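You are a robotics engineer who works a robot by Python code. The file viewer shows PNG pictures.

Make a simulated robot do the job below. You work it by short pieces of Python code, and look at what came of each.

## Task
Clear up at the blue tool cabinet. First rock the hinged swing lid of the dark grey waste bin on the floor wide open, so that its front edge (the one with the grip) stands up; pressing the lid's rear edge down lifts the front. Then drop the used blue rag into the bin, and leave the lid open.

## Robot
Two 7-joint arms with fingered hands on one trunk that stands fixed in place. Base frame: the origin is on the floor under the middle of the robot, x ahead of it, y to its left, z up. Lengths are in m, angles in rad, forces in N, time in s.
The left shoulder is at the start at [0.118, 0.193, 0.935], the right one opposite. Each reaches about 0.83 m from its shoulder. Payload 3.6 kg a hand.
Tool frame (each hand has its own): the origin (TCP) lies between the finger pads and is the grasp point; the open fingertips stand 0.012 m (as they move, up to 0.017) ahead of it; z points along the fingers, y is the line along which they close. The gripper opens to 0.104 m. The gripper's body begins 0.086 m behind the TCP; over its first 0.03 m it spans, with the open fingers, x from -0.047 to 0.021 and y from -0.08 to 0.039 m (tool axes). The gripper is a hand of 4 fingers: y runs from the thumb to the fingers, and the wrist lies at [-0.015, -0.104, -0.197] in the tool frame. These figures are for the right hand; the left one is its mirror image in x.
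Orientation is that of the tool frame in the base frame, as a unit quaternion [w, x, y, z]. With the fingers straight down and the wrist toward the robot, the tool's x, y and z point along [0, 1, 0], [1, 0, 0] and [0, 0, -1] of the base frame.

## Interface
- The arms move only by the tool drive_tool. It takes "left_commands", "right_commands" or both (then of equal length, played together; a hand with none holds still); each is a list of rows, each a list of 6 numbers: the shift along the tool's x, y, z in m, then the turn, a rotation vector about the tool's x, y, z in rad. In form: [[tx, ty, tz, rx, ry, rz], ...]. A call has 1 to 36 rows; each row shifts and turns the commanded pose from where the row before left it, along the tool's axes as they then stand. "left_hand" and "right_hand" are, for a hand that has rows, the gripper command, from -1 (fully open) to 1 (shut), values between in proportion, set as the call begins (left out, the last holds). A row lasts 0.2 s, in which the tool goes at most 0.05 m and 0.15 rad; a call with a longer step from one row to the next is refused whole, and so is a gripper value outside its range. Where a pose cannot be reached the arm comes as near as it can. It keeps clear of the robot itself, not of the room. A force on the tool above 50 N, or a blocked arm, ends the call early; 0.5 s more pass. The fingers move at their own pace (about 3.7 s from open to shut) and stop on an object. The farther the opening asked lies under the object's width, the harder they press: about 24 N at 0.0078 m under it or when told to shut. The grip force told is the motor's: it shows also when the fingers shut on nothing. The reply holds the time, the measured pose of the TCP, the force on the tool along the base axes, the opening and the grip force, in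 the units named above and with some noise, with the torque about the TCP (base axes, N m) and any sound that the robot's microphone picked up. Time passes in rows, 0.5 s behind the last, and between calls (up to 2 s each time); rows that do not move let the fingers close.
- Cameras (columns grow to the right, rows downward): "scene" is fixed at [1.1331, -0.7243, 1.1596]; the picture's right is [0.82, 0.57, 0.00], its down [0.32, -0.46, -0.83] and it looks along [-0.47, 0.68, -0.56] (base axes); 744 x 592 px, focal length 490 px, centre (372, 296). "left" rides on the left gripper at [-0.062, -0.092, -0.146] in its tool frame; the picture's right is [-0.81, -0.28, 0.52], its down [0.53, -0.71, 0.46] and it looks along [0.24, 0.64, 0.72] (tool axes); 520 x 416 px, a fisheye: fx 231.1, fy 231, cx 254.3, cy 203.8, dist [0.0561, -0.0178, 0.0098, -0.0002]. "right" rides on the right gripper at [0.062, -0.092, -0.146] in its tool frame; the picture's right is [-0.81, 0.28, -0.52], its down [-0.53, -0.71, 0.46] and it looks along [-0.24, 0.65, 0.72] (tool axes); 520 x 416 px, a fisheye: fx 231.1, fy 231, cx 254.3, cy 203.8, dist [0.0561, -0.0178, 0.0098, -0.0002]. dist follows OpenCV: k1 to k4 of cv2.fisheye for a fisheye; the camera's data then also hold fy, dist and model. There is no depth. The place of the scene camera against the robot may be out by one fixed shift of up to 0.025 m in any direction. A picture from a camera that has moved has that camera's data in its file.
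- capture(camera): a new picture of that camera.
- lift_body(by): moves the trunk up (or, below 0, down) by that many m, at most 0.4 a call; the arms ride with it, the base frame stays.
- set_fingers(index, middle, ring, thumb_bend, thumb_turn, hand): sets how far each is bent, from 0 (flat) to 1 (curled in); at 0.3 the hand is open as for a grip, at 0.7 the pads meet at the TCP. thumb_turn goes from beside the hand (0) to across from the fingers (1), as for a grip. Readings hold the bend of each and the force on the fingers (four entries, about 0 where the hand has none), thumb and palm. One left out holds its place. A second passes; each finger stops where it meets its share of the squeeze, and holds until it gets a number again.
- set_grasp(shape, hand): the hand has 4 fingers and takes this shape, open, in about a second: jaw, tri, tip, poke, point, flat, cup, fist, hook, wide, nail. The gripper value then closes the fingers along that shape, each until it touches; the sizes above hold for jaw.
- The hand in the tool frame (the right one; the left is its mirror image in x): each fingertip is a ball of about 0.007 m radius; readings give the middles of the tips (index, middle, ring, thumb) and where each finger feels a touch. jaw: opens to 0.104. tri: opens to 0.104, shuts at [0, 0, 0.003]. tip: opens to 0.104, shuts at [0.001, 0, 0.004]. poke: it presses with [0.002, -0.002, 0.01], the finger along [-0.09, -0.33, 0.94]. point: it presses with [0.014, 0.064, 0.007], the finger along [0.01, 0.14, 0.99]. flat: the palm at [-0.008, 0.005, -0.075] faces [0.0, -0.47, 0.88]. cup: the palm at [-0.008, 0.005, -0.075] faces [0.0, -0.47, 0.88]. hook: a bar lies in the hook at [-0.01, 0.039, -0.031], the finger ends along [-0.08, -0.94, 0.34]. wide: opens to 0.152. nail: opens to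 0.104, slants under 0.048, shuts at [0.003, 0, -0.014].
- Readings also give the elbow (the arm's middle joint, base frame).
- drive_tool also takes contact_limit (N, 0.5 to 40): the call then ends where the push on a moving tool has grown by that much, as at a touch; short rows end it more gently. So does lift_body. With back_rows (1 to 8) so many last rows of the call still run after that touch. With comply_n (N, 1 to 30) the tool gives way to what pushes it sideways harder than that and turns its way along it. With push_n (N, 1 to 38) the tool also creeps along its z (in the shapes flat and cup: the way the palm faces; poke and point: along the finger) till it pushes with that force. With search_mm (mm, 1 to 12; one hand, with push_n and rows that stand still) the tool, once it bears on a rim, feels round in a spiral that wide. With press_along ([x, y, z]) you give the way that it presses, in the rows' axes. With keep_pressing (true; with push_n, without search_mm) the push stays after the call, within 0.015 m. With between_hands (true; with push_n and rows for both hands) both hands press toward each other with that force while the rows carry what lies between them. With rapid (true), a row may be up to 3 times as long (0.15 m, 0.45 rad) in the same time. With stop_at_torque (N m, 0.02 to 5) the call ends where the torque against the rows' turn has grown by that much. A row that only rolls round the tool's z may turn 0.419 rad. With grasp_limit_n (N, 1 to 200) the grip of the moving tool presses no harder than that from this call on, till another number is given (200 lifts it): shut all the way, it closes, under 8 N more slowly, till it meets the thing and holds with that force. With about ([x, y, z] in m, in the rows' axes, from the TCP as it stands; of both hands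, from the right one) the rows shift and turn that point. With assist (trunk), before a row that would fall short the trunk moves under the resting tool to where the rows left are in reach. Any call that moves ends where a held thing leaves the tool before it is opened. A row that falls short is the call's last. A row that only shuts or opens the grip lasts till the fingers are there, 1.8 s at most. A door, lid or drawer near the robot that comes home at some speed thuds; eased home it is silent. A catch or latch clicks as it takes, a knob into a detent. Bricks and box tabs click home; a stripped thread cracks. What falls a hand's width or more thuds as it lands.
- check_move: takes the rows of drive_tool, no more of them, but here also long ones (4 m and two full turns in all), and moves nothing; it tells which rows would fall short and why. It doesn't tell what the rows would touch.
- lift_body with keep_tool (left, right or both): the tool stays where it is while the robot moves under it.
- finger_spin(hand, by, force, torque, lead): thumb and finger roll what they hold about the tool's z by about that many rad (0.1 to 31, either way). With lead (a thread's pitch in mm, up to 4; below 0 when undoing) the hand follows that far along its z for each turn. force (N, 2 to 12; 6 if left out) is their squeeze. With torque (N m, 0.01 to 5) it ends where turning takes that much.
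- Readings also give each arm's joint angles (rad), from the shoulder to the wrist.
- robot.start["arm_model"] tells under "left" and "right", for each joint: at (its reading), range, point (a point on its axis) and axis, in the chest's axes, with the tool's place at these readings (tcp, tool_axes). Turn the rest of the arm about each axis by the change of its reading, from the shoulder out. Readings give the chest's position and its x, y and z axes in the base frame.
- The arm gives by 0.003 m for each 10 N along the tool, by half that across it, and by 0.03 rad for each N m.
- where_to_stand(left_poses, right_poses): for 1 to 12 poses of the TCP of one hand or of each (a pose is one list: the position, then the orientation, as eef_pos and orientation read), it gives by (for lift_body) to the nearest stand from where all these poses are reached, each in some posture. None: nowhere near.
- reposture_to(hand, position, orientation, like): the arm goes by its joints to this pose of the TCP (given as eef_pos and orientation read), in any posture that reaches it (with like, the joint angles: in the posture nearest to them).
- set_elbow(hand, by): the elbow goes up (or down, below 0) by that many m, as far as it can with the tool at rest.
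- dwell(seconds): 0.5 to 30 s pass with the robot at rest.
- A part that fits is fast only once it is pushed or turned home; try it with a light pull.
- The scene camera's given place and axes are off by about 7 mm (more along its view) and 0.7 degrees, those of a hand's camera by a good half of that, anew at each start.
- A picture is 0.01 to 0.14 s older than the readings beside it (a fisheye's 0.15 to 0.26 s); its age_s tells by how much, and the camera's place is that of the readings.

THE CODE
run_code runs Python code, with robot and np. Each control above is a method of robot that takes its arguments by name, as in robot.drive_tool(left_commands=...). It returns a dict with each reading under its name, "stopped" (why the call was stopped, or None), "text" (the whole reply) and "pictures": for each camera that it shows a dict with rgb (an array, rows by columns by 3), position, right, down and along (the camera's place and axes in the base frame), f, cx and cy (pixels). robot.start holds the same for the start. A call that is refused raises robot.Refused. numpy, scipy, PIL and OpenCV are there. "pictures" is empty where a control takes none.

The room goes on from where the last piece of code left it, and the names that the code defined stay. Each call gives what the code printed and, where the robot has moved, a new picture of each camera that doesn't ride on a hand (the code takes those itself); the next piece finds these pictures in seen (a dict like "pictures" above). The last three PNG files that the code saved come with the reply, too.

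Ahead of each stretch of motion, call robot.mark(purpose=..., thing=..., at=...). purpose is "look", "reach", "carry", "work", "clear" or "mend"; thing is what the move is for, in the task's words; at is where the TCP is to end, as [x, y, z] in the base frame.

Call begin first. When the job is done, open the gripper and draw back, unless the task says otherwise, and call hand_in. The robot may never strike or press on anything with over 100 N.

Request:
begin()

```text
The code runs in /workdir/runs/start0.
t: 0.0
left_eef_pos: [0.5616, 0.1534, 0.714]
left_orientation: [0.0, 0.707, 0.707, 0.0]
left_force: [0.3, 0.3, -0.3]
left_torque: [-0.01, 0.01, 0.03]
left_finger_gap: 0.1039
left_gripper_force: 0.0
left_shape: jaw
left_bend: [0.3, 0.3, 0.3, 0.3, 0.97]
left_finger forces: [0.1, 0.0, 0.0, 0.0, 0.1, 0.0]
left_fingertips: [[-0.0066, 0.0577, 0.0029], [0.0119, 0.0587, 0.004], [0.028, 0.0601, -0.0002], [0.0002, -0.0589, 0.0013]]
left_joint angles: [1.22, 0.037, -0.108, 2.138, 0.023, -1.988, 0.122]
left_elbow: [0.2924, 0.2022, 0.6742]
right_eef_pos: [0.5095, -0.3212, 0.7502]
right_orientation: [0.0, 0.707, 0.708, 0.0]
right_force: [-0.2, 0.0, -0.3]
right_torque: [0.02, 0.02, -0.01]
right_finger_gap: 0.1037
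right_gripper_force: 0.0
right_shape: jaw
right_bend: [0.3, 0.3, 0.3, 0.3, 0.97]
right_finger forces: [0.1, 0.1, 0.0, 0.0, 0.0, 0.0]
right_fingertips: [[0.0057, 0.0583, 0.0037], [-0.0108, 0.0587, 0.0045], [-0.0278, 0.0589, 0.0007], [0.0004, -0.0588, 0.0025]]
right_joint angles: [1.047, 1.222, -0.099, 2.217, 1.04, -1.445, 0.639]
right_elbow: [0.1802, -0.4854, 0.8419]
trunk travel left (down, up): [-0.167, 0.369]
chest position: [0.103, 0.0003, 0.9475]
chest axes: [[0.7509, -0.0002, -0.6605], [0.0002, 1.0, 0.0], [0.6605, -0.0001, 0.7509]]
at 0 s; pictures: scene
```

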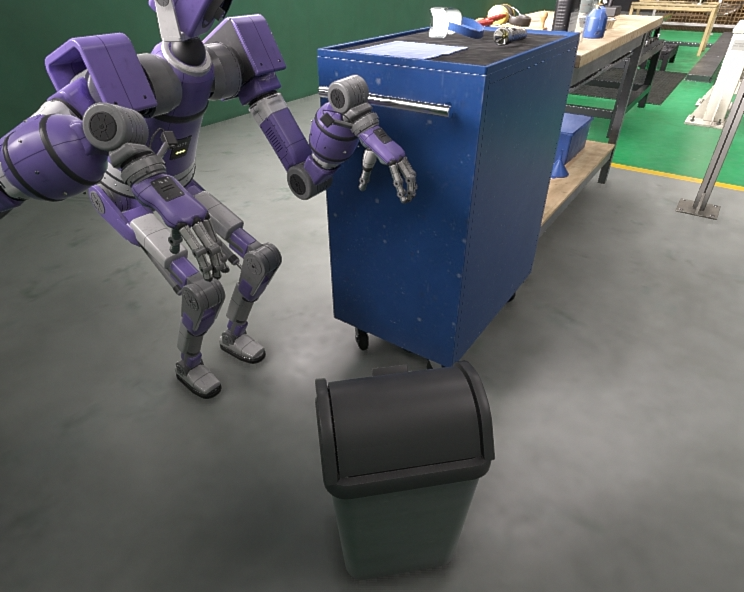

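```python
from PIL import Image
import json
print(robot.start.keys())
pics={}
for c in ['scene','left','right']:
    r=robot.capture(camera=c)
    p=r['pictures'][c]; pics[c]=p
    print(c,{k:v for k,v in p.items() if k!='rgb'})
    im=Image.fromarray(p['rgb']); im=im.resize((im.width*2,im.height*2),Image.LANCZOS); im.save(c+'.png')
print(robot.start['arm_model'])
```

```text
dict_keys(['stopped', 'text', 't', 'left_eef_pos', 'left_orientation', 'left_force', 'left_torque', 'left_finger_gap', 'left_gripper_force', 'left_shape', 'left_bend', 'left_finger forces', 'left_fingertips', 'left_joint angles', 'left_elbow', 'right_eef_pos', 'right_orientation', 'right_force', 'right_torque', 'right_finger_gap', 'right_gripper_force', 'right_shape', 'right_bend', 'right_finger forces', 'right_fingertips', 'right_joint angles', 'right_elbow', 'trunk travel left (down, up)', 'chest position', 'chest axes', 'pictures', 'arm_model'])
scene {'position': array([ 1.1331, -0.7243,  1.1596]), 'right': array([0.8207, 0.5713, 0.    ]), 'down': array([ 0.3222, -0.4629, -0.8258]), 'along': array([-0.4718,  0.6778, -0.564 ]), 'f': 490.4, 'cx': 372.0, 'cy': 296.0, 'age_s': 0.124}
left {'position': array([0.4702, 0.0894, 0.8613]), 'right': array([-0.2767, -0.8099, -0.5172]), 'down': array([-0.7139,  0.5335, -0.4536]), 'along': array([ 0.6433,  0.2437, -0.7258]), 'f': 231.1, 'cx': 254.3, 'cy': 203.8, 'fy': 231.0, 'dist': array([ 0.0561, -0.0178,  0.0098, -0.0002]), 'model': 'fisheye', 'age_s': 0.155}
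right {'position': array([ 0.4159, -0.258 ,  0.8965]), 'right': array([ 0.2747, -0.8091,  0.5194]), 'down': array([-0.7124, -0.5341, -0.4552]), 'along': array([ 0.6458, -0.2449, -0.7231]), 'f': 231.1, 'cx': 254.3, 'cy': 203.8, 'fy': 231.0, 'dist': array([ 0.0561, -0.0178,  0.0098, -0.0002]), 'model': 'fisheye', 'age_s': 0.188}
{'left': {'at': [1.21981, 0.03683, -0.10856, 2.13803, 0.02234, -1.98793, 0.12165], 'range': [[-1.15192, 2.96706], [-0.40143, 2.56563], [-2.56563, 2.56563], [0.03491, 2.51327], [-2.86234, 2.86234], [-2.00713, 2.00713], [-3.00197, 3.00197]], 'point': [[0.02, 0.1246, 0.0], [0.02, 0.1926, 0.0], [0.1078, 0.1961, -0.0322], [0.3229, 0.2009, -0.08], [0.3317, 0.1899, 0.0156], [0.2901, 0.1681, 0.2057], [0.3439, 0.1681, 0.1946]], 'axis': [[0.0, -1.0, 0.0], [0.3438, 0.0, 0.939], [-0.9384, -0.0368, 0.3436], [-0.0029, -0.9934, -0.1143], [0.2129, 0.1111, -0.9707], [-0.0247, -0.9926, -0.119], [-0.9792, 0.0001, 0.2027]], 'slides': [False, False, False, False, False, False, False], 'tcp': [0.4987, 0.1531, 0.1265], 'tool_axes': [[0.0001, 1.0, 0.0002], [0.7512, -0.0002, 0.6601], [0.6601, 0.0001, -0.7512]]}, 'right': {'at': [1.0479, 1.22121, -0.09948, 2.21622, 1.04091, -1.44583, 0.63862], 'range': [[-1.15192, 2.96706], [-0.40143, 2.56563], [-2.56563, 2.56563], [0.03491, 2.51327], [-2.86234, 2.86234], [-2.00713, 2.00713], [-3.00197, 3.00197]], 'point': [[0.02, -0.1246, 0.0], [0.02, -0.1926, 0.0], [0.0478, -0.2805, -0.016], [0.1295, -0.4847, -0.0296], [0.1726, -0.4514, 0.0502], [0.228, -0.3354, 0.198], [0.2819, -0.3355, 0.1869]], 'axis': [[0.0, -1.0, 0.0], [-0.4994, 0.0, -0.8664], [0.2968, -0.9395, -0.1711], [-0.7603, -0.3409, 0.5529], [0.283, 0.5923, 0.7544], [0.1203, -0.8022, 0.5848], [0.9794, -0.0004, -0.2019]], 'slides': [False, False, False, False, False, False, False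], 'tcp': [0.4367, -0.3206, 0.1189], 'tool_axes': [[0.0001, 1.0, -0.0012], [0.7507, 0.0007, 0.6607], [0.6607, -0.001, -0.7507]]}}
at 0 s; pictures: scene.png, left.png, right.png
```

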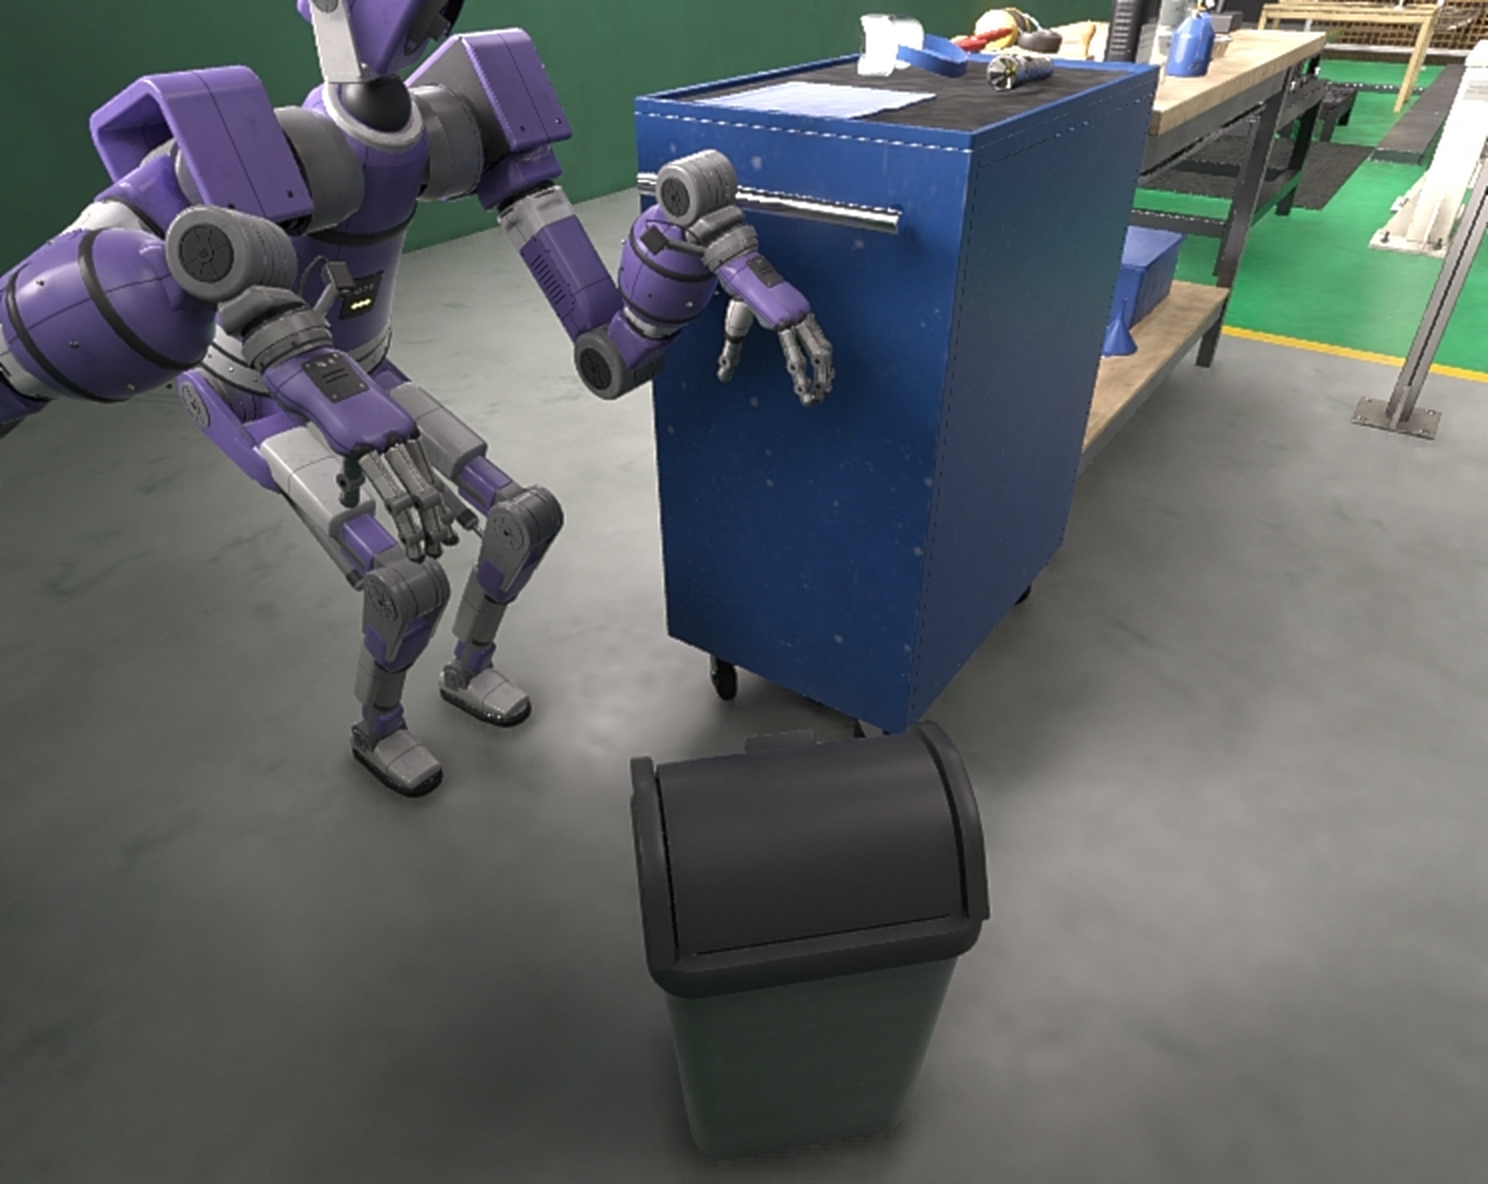

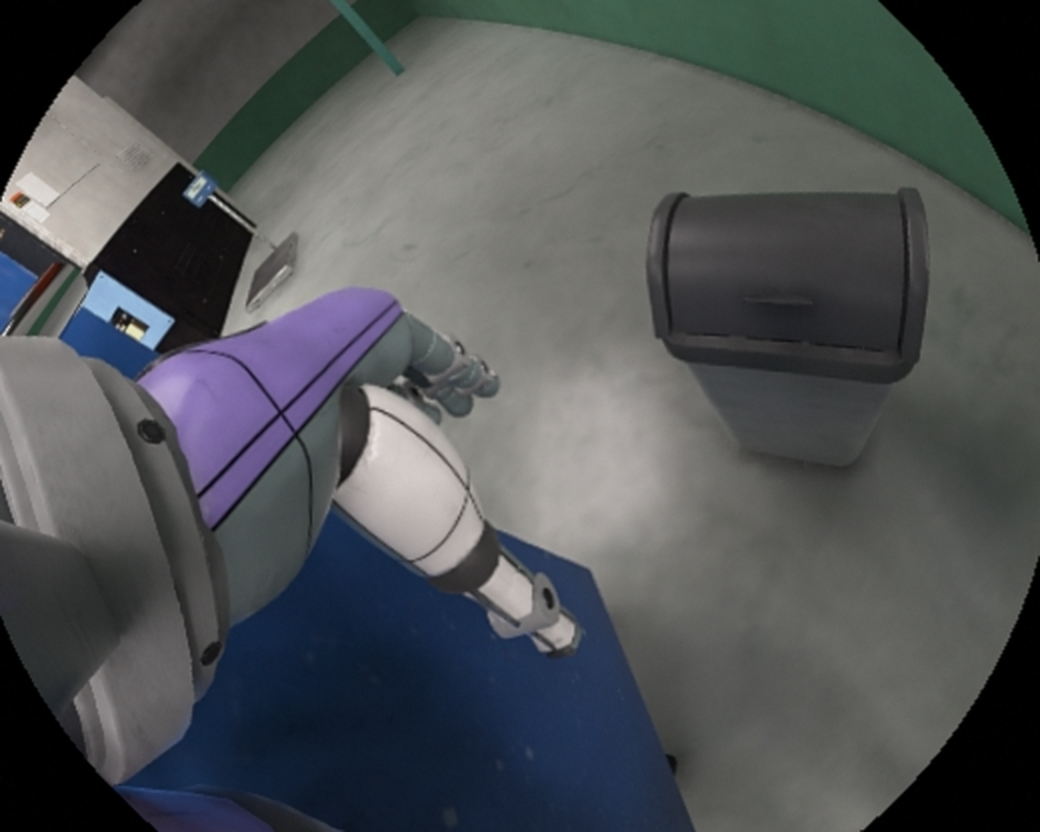

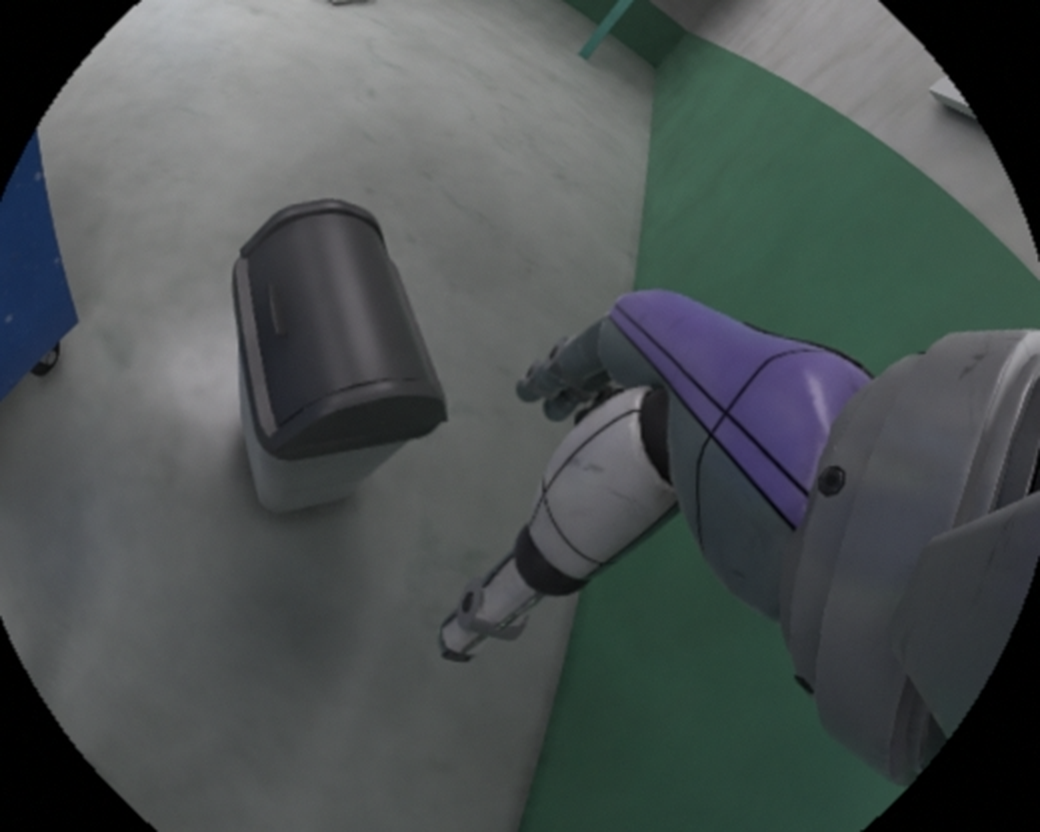

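```python
import cv2
from PIL import ImageDraw
from scipy.spatial.transform import Rotation as Rot
def ray(p,u,v):
    if p.get('model')=='fisheye':
        K=np.array([[p['f'],0,p['cx']],[0,p['fy'],p['cy']],[0,0,1.]])
        x=(u-p['cx'])/p['f']; y=(v-p['cy'])/p['fy']
        td=np.hypot(x,y); th=td; k=p['dist']
        for i in range(20):
            th=td/(1+k[0]*th**2+k[1]*th**4+k[2]*th**6+k[3]*th**8)
        d=np.array([np.sin(th)*x/max(td,1e-9),np.sin(th)*y/max(td,1e-9),np.cos(th)])
    else:
        d=np.array([(u-p['cx'])/p['f'],(v-p['cy'])/p['f'],1.])
    w=d[0]*np.array(p['right'])+d[1]*np.array(p['down'])+d[2]*np.array(p['along'])
    return np.array(p['position']),w/np.linalg.norm(w)
def proj(p,X):
    d=np.array(X)-p['position']; x,y,z=d@p['right'],d@p['down'],d@p['along']
    if p.get('model')=='fisheye':
        r=np.hypot(x,y); th=np.arctan2(r,z); k=p['dist']
        td=th*(1+k[0]*th**2+k[1]*th**4+k[2]*th**6+k[3]*th**8)
        return np.array([p['cx']+p['f']*td*x/r,p['cy']+p['fy']*td*y/r])
    return np.array([p['cx']+p['f']*x/z,p['cy']+p['f']*y/z])
def tri(obs):
    A=np.zeros((3,3));b=np.zeros(3)
    for p,u,v in obs:
        o,d=ray(p,u,v);M=np.eye(3)-np.outer(d,d);A+=M;b+=M@o
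    X=np.linalg.solve(A,b)
    return X,[np.round(proj(p,X)-[u,v],1) for p,u,v in obs]
def onz(p,u,v,z):
    o,d=ray(p,u,v);return o+d*(z-o[2])/d[2]
def crop(p,box,s,name,gamma=1.0,pts=None,step=20):
    a=p['rgb'].astype(float)/255
    a=(np.clip(a,0,1)**gamma*255).astype(np.uint8)
    im=Image.fromarray(a).crop(box);im=im.resize((im.width*s,im.height*s),Image.BICUBIC)
    d=ImageDraw.Draw(im)
    for x in range((box[0]//step+1)*step,box[2],step):
        X=(x-box[0]+.5)*s; d.line([(X,0),(X,8)],fill='yellow');d.text((X+2,8),str(x),fill='yellow')
    for y in range((box[1]//step+1)*step,box[3],step):
        Y=(y-box[1]+.5)*s; d.line([(0,Y),(8,Y)],fill='yellow');d.text((10,Y-4),str(y),fill='yellow')
    if pts is not None:
        for P in pts:
            u,v=proj(p,P);X=(u-box[0]+.5)*s;Y=(v-box[1]+.5)*s
            d.ellipse([X-2,Y-2,X+2,Y+2],fill='red')
    im.save(name)
crop(pics['scene'],(300,345,510,590),5,'a.png',0.6)
crop(pics['left'],(310,80,480,245),6,'b.png',0.7)
crop(pics['right'],(100,90,240,270),6,'c.png',0.7)
```

```text
at 0 s; pictures: a.png, b.png, c.png
```

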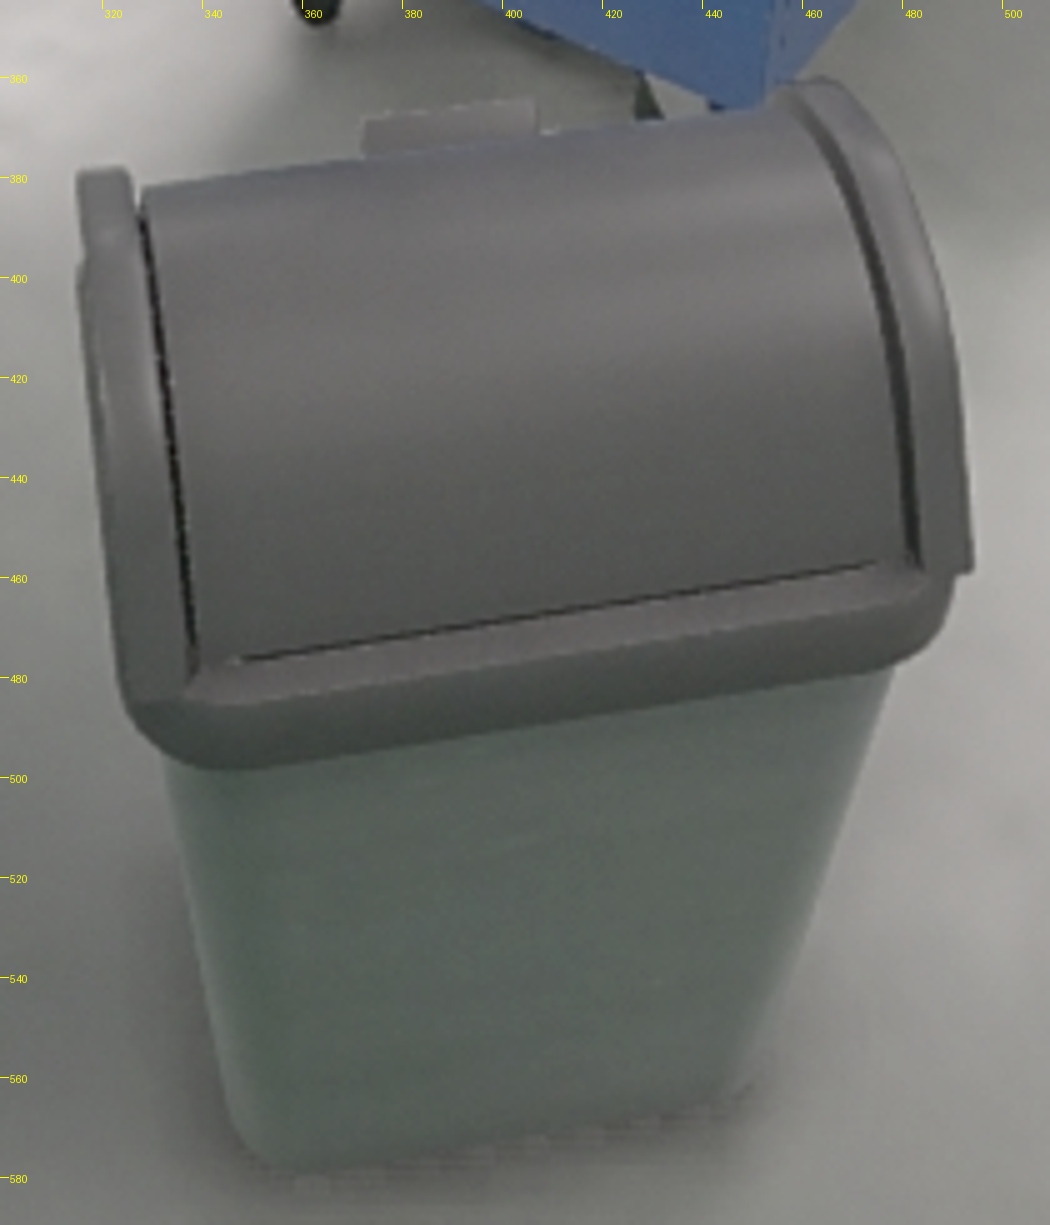

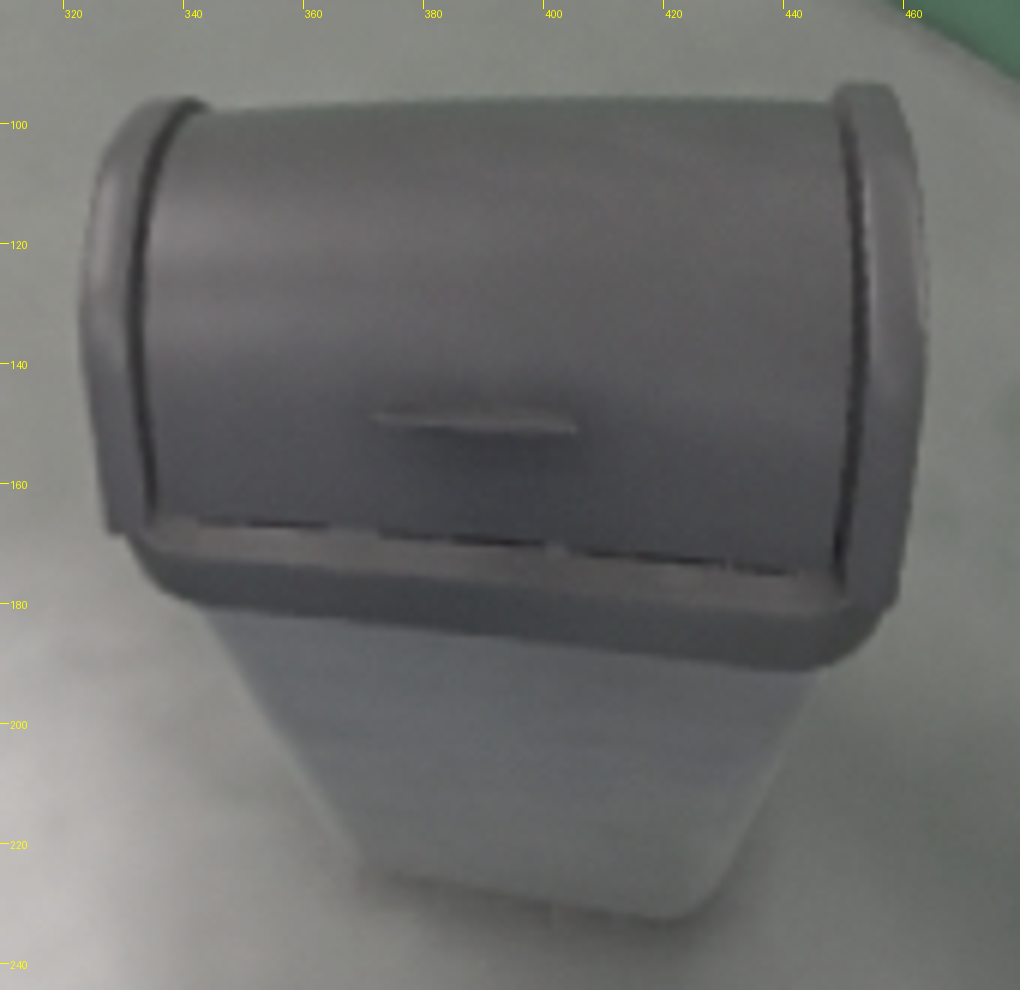

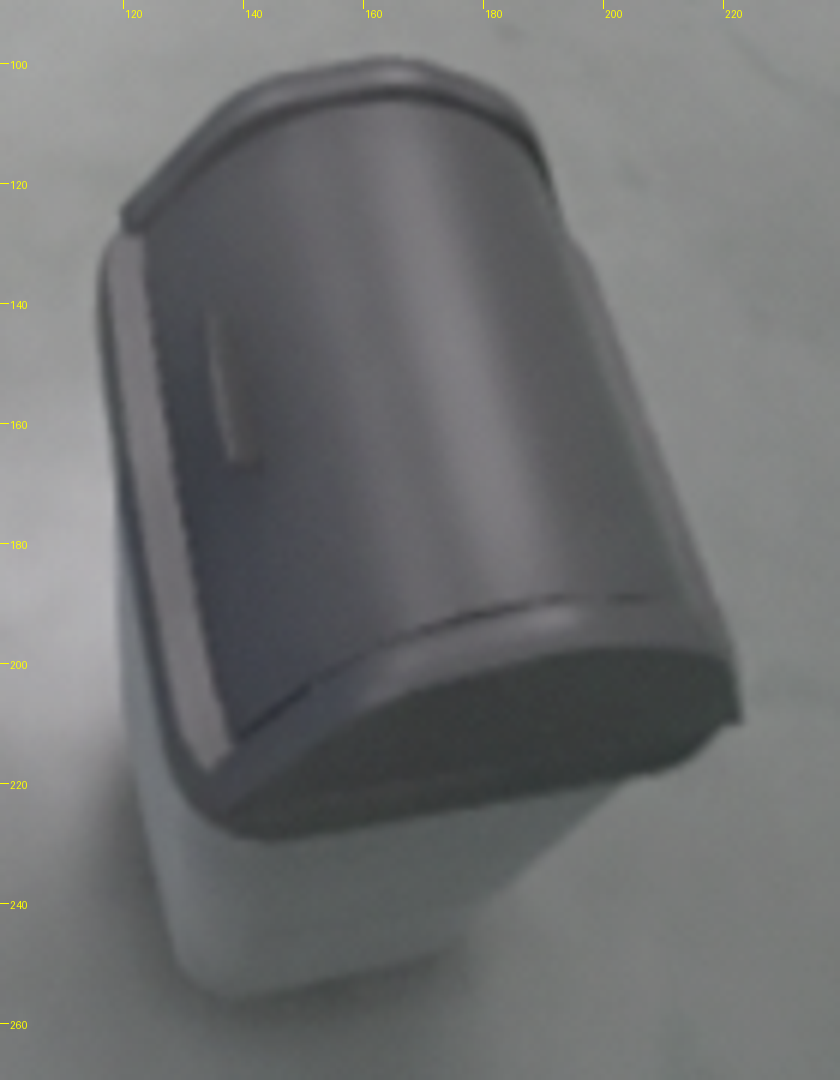

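```python
np.set_printoptions(precision=4,suppress=True)
S,L,R=pics['scene'],pics['left'],pics['right']
print('gripA',tri([(S,372.5,368.5),(L,405.5,151),(R,138.5,166.5)]))
print('gripB',tri([(S,406.5,364),(L,371.5,149),(R,135,142)]))
print('gripA LR',tri([(L,405.5,151),(R,138.5,166.5)]))
print('gripB LR',tri([(L,371.5,149),(R,135,142)]))
fn=tri([(L,449,176.5),(R,138.5,213.5)]);print('fn',fn)
ff=tri([(L,335,165),(R,123,128)]);print('ff',ff)
for z in (0.38,0.4,0.42,0.44,0.46):
    print(z,onz(S,338.5,478,z),onz(S,482,457,z),onz(R,214,191,z))
print(onz(S,352,578,0),onz(S,446,564,0),onz(L,425,232,0),onz(L,372,224,0),onz(R,135,256,0),onz(R,175,247,0))
crop(S,(310,0,590,130),5,'a.png',1.0)
```

```text
gripA (array([ 0.7099, -0.116 ,  0.4682]), [array([-0.4,  2.4]), array([3. , 0.8]), array([-1.3, -3.9])])
gripB (array([ 0.7608, -0.0663,  0.469 ]), [array([-0.4,  2.7]), array([2.9, 0.4]), array([-1.6, -3.9])])
gripA LR (array([ 0.7194, -0.119 ,  0.4527]), [array([1.2, 2. ]), array([ 1.2, -1.7])])
gripB LR (array([ 0.7738, -0.068 ,  0.4511]), [array([1.1, 1.8]), array([ 1.1, -1.5])])
fn (array([ 0.6418, -0.177 ,  0.4015]), [array([0.2, 0.4]), array([ 0.2, -0.3])])
ff (array([0.8308, 0.0103, 0.4021]), [array([1.1, 1.8]), array([ 1.1, -1.5])])
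0.38 [ 0.7674 -0.3061  0.38  ] [ 0.9633 -0.1138  0.38  ] [ 0.8331 -0.3055  0.38  ]
0.4 [ 0.7768 -0.3168  0.4   ] [ 0.9676 -0.1295  0.4   ] [ 0.8169 -0.3037  0.4   ]
0.42 [ 0.7862 -0.3275  0.42  ] [ 0.972  -0.1451  0.42  ] [ 0.8007 -0.3018  0.42  ]
0.44 [ 0.7956 -0.3383  0.44  ] [ 0.9763 -0.1608  0.44  ] [ 0.7846 -0.3     0.44  ]
0.46 [ 0.805 -0.349  0.46 ] [ 0.9807 -0.1764  0.46  ] [ 0.7684 -0.2982  0.46  ]
[ 0.7759 -0.2909  0.    ] [ 0.9368 -0.1406  0.    ] [ 0.6739 -0.1817  0.    ] [ 0.8162 -0.035   0.    ] [ 0.6639 -0.1933  0.    ] [ 0.7824 -0.3111  0.    ]
at 0 s; pictures: a.png
```

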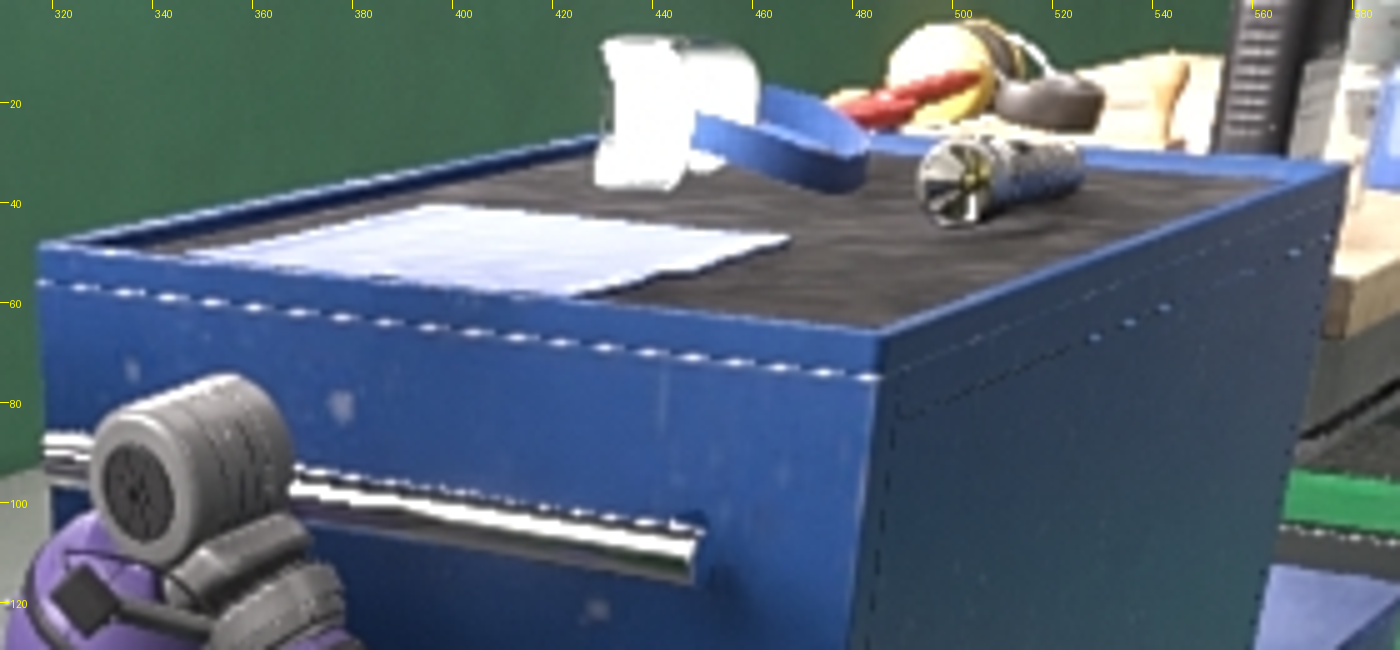

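```python
st=robot.start
def Rm(q): return Rot.from_quat([q[1],q[2],q[3],q[0]]).as_matrix()
def Q(Rr):
    q=Rot.from_matrix(Rr).as_quat(); return [q[3],q[0],q[1],q[2]]
def tips(r,h): return np.array(r[h+'_eef_pos'])+np.array(r[h+'_fingertips'])@Rm(r[h+'_orientation']).T
tl,tr=tips(st,'left'),tips(st,'right')
crop(S,(345,135,435,215),10,'a.png',0.8,tl,10)
crop(S,(155,205,250,295),10,'b.png',0.8,tr,10)
crop(S,(320,260,550,400),5,'c.png',0.7)
print([proj(S,t) for t in tl],[proj(S,t) for t in tr])
print([proj(L,t)*2 for t in tl],[proj(R,t)*2 for t in tr])
```

```text
[array([406.3181, 206.3894]), array([411.0065, 204.1507]), array([415.3148, 200.1643]), array([365.2193, 192.9746])] [array([226.5835, 276.8876]), array([218.695 , 282.0153]), array([209.6757, 284.8911]), array([176.7332, 256.6212])]
[array([487.3785, 391.3887]), array([457.896 , 411.6255]), array([427.0505, 423.0555]), array([555.5945, 639.8536])] [array([530.0951, 388.2274]), array([556.2584, 406.8113]), array([587.5455, 421.3279]), array([458.8692, 633.3861])]
at 0 s; pictures: a.png, b.png, c.png
```

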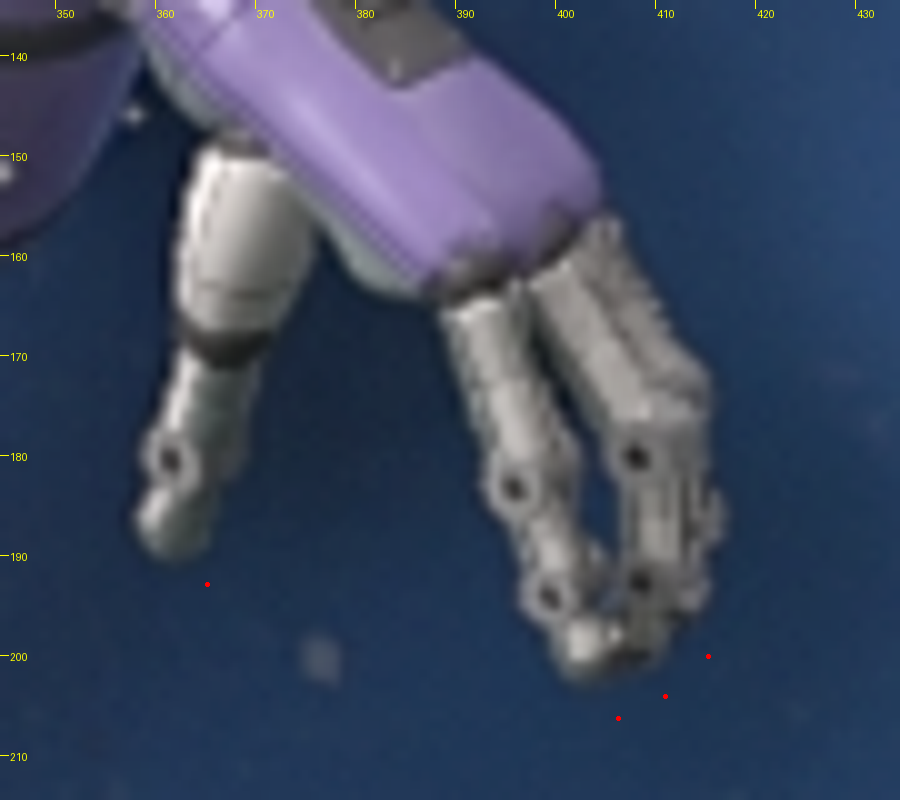

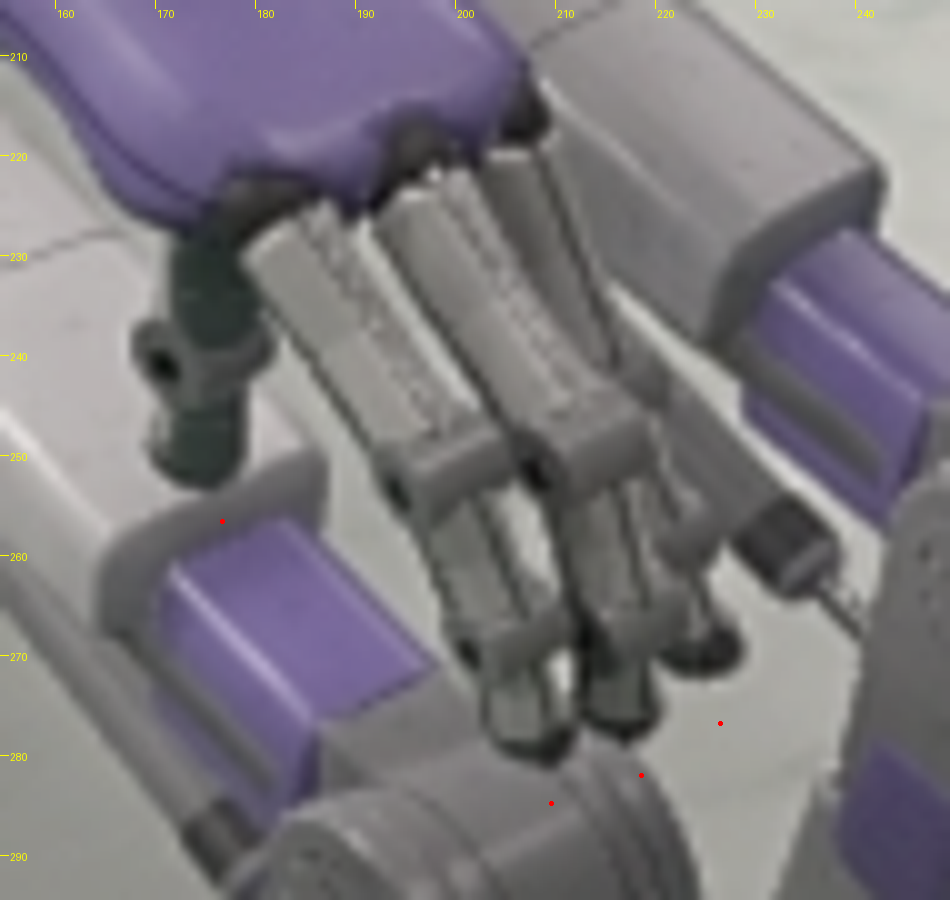

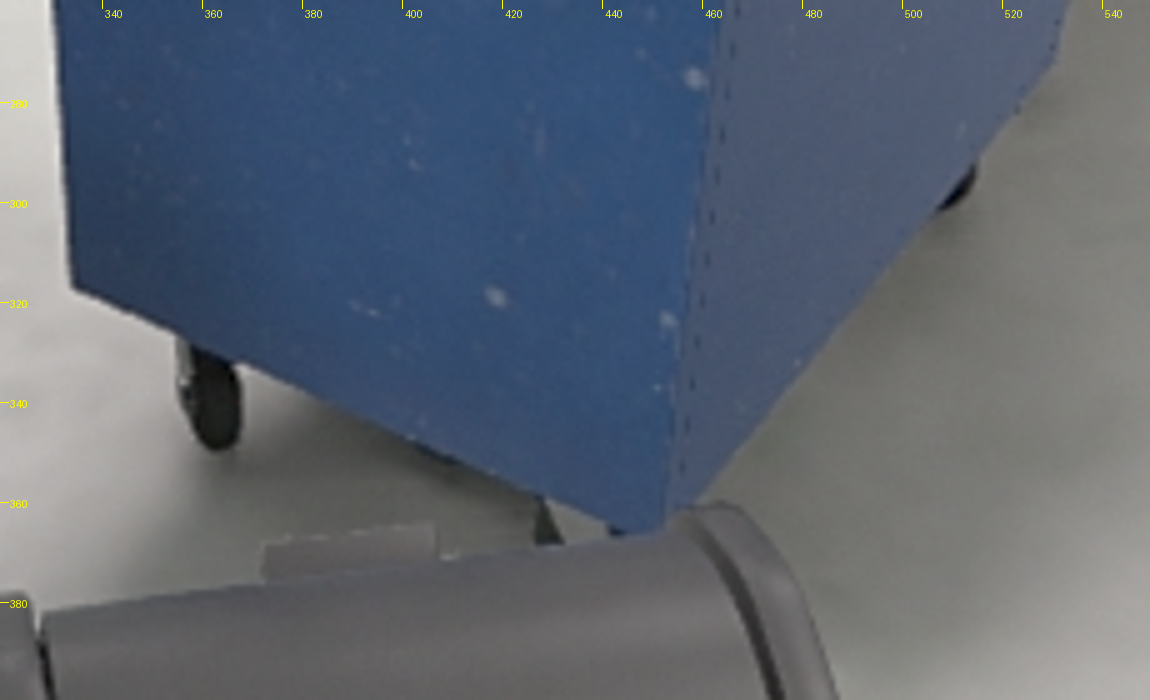

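```python
from scipy.optimize import least_squares
def adj(p,d):
    q=dict(p); Rr=Rot.from_rotvec(d[3:]).as_matrix()
    q['position']=p['position']+d[:3]
    for k in('right','down','along'): q[k]=Rr@p[k]
    return q
def binpt(b,a,s,z): # a along axis(+ far), s toward rear
    ax=np.array([np.cos(b[2]),np.sin(b[2]),0]); rr=np.array([ax[1],-ax[0],0])
    return np.array([b[0],b[1],z])+a*ax+s*rr
def cabpt(c,i,j,z):
    ex=np.array([np.cos(c[2]),np.sin(c[2]),0]);ey=np.array([-ex[1],ex[0],0])
    return np.array([c[0],c[1],z])-i*c[3]*ex+j*c[4]*ey
def res(x):
    s,l,r=adj(S,x[0:6]),adj(L,x[6:12]),adj(R,x[12:18])
    b=x[18:21];W,D,z0,gw,gs,gz=x[21:27]; c=x[27:34]
    o=[]
    def a(p,X,u,v,w=1): o.extend((proj(p,X)-[u,v])*w)
    a(s,tl[3],362,186.7);a(s,tl[0],403,199.5)
    a(s,tr[3],174.3,248.7);a(s,tr[0],224.2,267.5);a(s,tr[1],216.3,274);a(s,tr[2],207.3,276.3)
    A=binpt(b,-gw,gs,gz);B=binpt(b,gw,gs,gz)
    a(s,A,372.5,368.5);a(l,A,405.5,150.5);a(r,A,138.5,166.5)
    a(s,B,406.5,364);a(l,B,371.5,148.5);a(r,B,135,142)
    a(l,binpt(b,-W,-D,z0),449,176.5);a(r,binpt(b,-W,-D,z0),138.5,213.5)
    a(l,binpt(b,W,-D,z0),335,165);a(r,binpt(b,W,-D,z0),123,128)
    a(s,binpt(b,-W,D,z0),338.5,478);a(s,binpt(b,W,D,z0),482,456.5)
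    zb,zt=c[5],c[6]
    a(s,cabpt(c,0,0,zb),452,369.5,.7);a(l,cabpt(c,0,0,zb),295.5,284.5,.7);a(r,cabpt(c,0,0,zb),38.3,160.3,.7)
    a(s,cabpt(c,1,0,zb),334,317);a(s,cabpt(c,0,1,zb),530.5,272)
    a(s,cabpt(c,0,0,zt),485.5,66);a(s,cabpt(c,1,0,zt),317.3,48.3);a(s,cabpt(c,0,1,zt),579.5,32)
    o.extend(x[0:3]/0.014);o.extend(x[3:6]/0.008)
    for k in(6,12): o.extend(x[k:k+3]/0.003);o.extend(x[k+3:k+6]/0.005)
    return np.array(o)
x0=np.r_[np.zeros(18),.81,-.158,.78,.133,.105,.4,.036,-.085,.46,.66,.33,0,.45,.7,.12,.95]
sol=least_squares(res,x0);x=sol.x
print(x[:18].reshape(3,6),x[18:27],x[27:]);print(np.round(sol.fun,1))
dS=x[:6];S2,L2,R2=adj(S,x[0:6]),adj(L,x[6:12]),adj(R,x[12:18]);b=x[18:21];W,D,z0=x[21:24];cab=x[27:34]
for i,j in((0,0),(1,0),(0,1),(1,1)):print(cabpt(cab,i,j,cab[6]))
ax=np.array([np.cos(b[2]),np.sin(b[2]),0]); rr=np.array([ax[1],-ax[0],0]); C0=np.array([b[0],b[1],0])
def onplane(p,u,v,a):
    o,d=ray(p,u,v);t=(a-(o-C0)@ax)/(d@ax);X=o+t*d;return np.array([(X-C0)@rr,X[2]])
print('near gap');
for u,v in [(138.5,213.5),(150,204.5),(160,198.5),(170,194),(180,191),(190,189),(205,188.7)]:print(onplane(R2,u,v,-W))
print('far gap');
for u,v in [(124,127),(135,116),(145,110),(155,107),(165,106),(175,107.5),(185,112.5),(190,119)]:print(onplane(R2,u,v,W))
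for dz in(0.01,0.015):
  print([onz(S2,u,v,cab[6]-dz) for u,v in[(394,40.5),(467.5,47),(425,58.5),(346,50.5)]])
```

```text
[[ 0.014  -0.0066 -0.0067 -0.0058  0.0031 -0.0017]
 [-0.0014 -0.0009 -0.0015  0.0004  0.0028 -0.0007]
 [ 0.0011  0.0012  0.0017  0.0021 -0.0034 -0.0018]] [ 0.8118 -0.1628  0.7731  0.1316  0.1117  0.4062  0.0363 -0.0975  0.4576] [ 0.7122  0.3041 -0.0046  0.4521  0.6723  0.1305  0.9701]
[ 0.3 -0.1  0.  -0.1  0.4  0.3 -0.2  0.8 -0.2 -0.7 -0.1 -0.2 -0.3 -0.1
  0.2  0.4  0.5 -0.8  0.1  0.3  0.5  0.4 -0.1 -0.6 -0.5 -0.8 -1.   0.8
  0.5  0.2  0.5 -0.  -0.  -0.1  0.5 -0.1 -0.8 -0.7 -0.7  0.1  0.5 -0.
 -0.   0.4 -0.4  0.1  0.1  0.1 -0.1  0.   0.5 -0.   1.  -0.5 -0.5 -0.7
  0.4 -0.2 -0.5 -0.3 -0.5  0.1  0.6 -0.1  0.4  0.4  0.6  0.4 -0.7 -0.4]
[0.7122 0.3041 0.9701]
[0.2601 0.3062 0.9701]
[0.7153 0.9764 0.9701]
[0.2632 0.9785 0.9701]
near gap
[-0.1098  0.4101]
[-0.0888  0.4486]
[-0.0708  0.4713]
[-0.0522  0.4867]
[-0.0324  0.4954]
[-0.011  0.5  ]
[0.0268 0.4951]
far gap
[-0.1106  0.4101]
[-0.0861  0.4523]
[-0.0629  0.4751]
[-0.0383  0.4875]
[-0.0119  0.4933]
[0.0177 0.4908]
[0.0529 0.4753]
[0.0774 0.4513]
[array([0.3022, 0.5958, 0.9601]), array([0.5337, 0.5933, 0.9601]), array([0.5293, 0.3756, 0.9601]), array([0.2987, 0.3735, 0.9601])]
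[array([0.2803, 0.6302, 0.9551]), array([0.5178, 0.6276, 0.9551]), array([0.5132, 0.4043, 0.9551]), array([0.2767, 0.4022, 0.9551])]
at 0 s; pictures: none, as the robot has not moved
```

```python
import time
R0=np.array([[0,1,0],[1,0,0],[0,0,-1.]]).T
def pose(p,Rr): return [float(v) for v in list(p)+Q(Rr)]
t=time.time()
for z in (0.37,0.45,0.55):
  for xx in (0.65,0.75,0.8,0.85,0.9,0.95):
    r=robot.where_to_stand(right_poses=[pose([xx,-0.22,z],R0)])
    print(z,xx,r['text'][:200])
print(time.time()-t, r.keys())
```

```text
0.37 0.65 by: -0.1
0.37 0.75 by: -0.1
0.37 0.8 by: None
0.37 0.85 by: None
0.37 0.9 by: None
0.37 0.95 by: None
0.45 0.65 by: -0.1
0.45 0.75 by: -0.1
0.45 0.8 by: None
0.45 0.85 by: None
0.45 0.9 by: None
0.45 0.95 by: None
0.55 0.65 by: 0.0
0.55 0.75 by: -0.1
0.55 0.8 by: -0.1
0.55 0.85 by: None
0.55 0.9 by: None
0.55 0.95 by: None
2.1198136806488037 dict_keys(['stopped', 'text', 'by', 'pictures'])
at 0 s; pictures: scene
```

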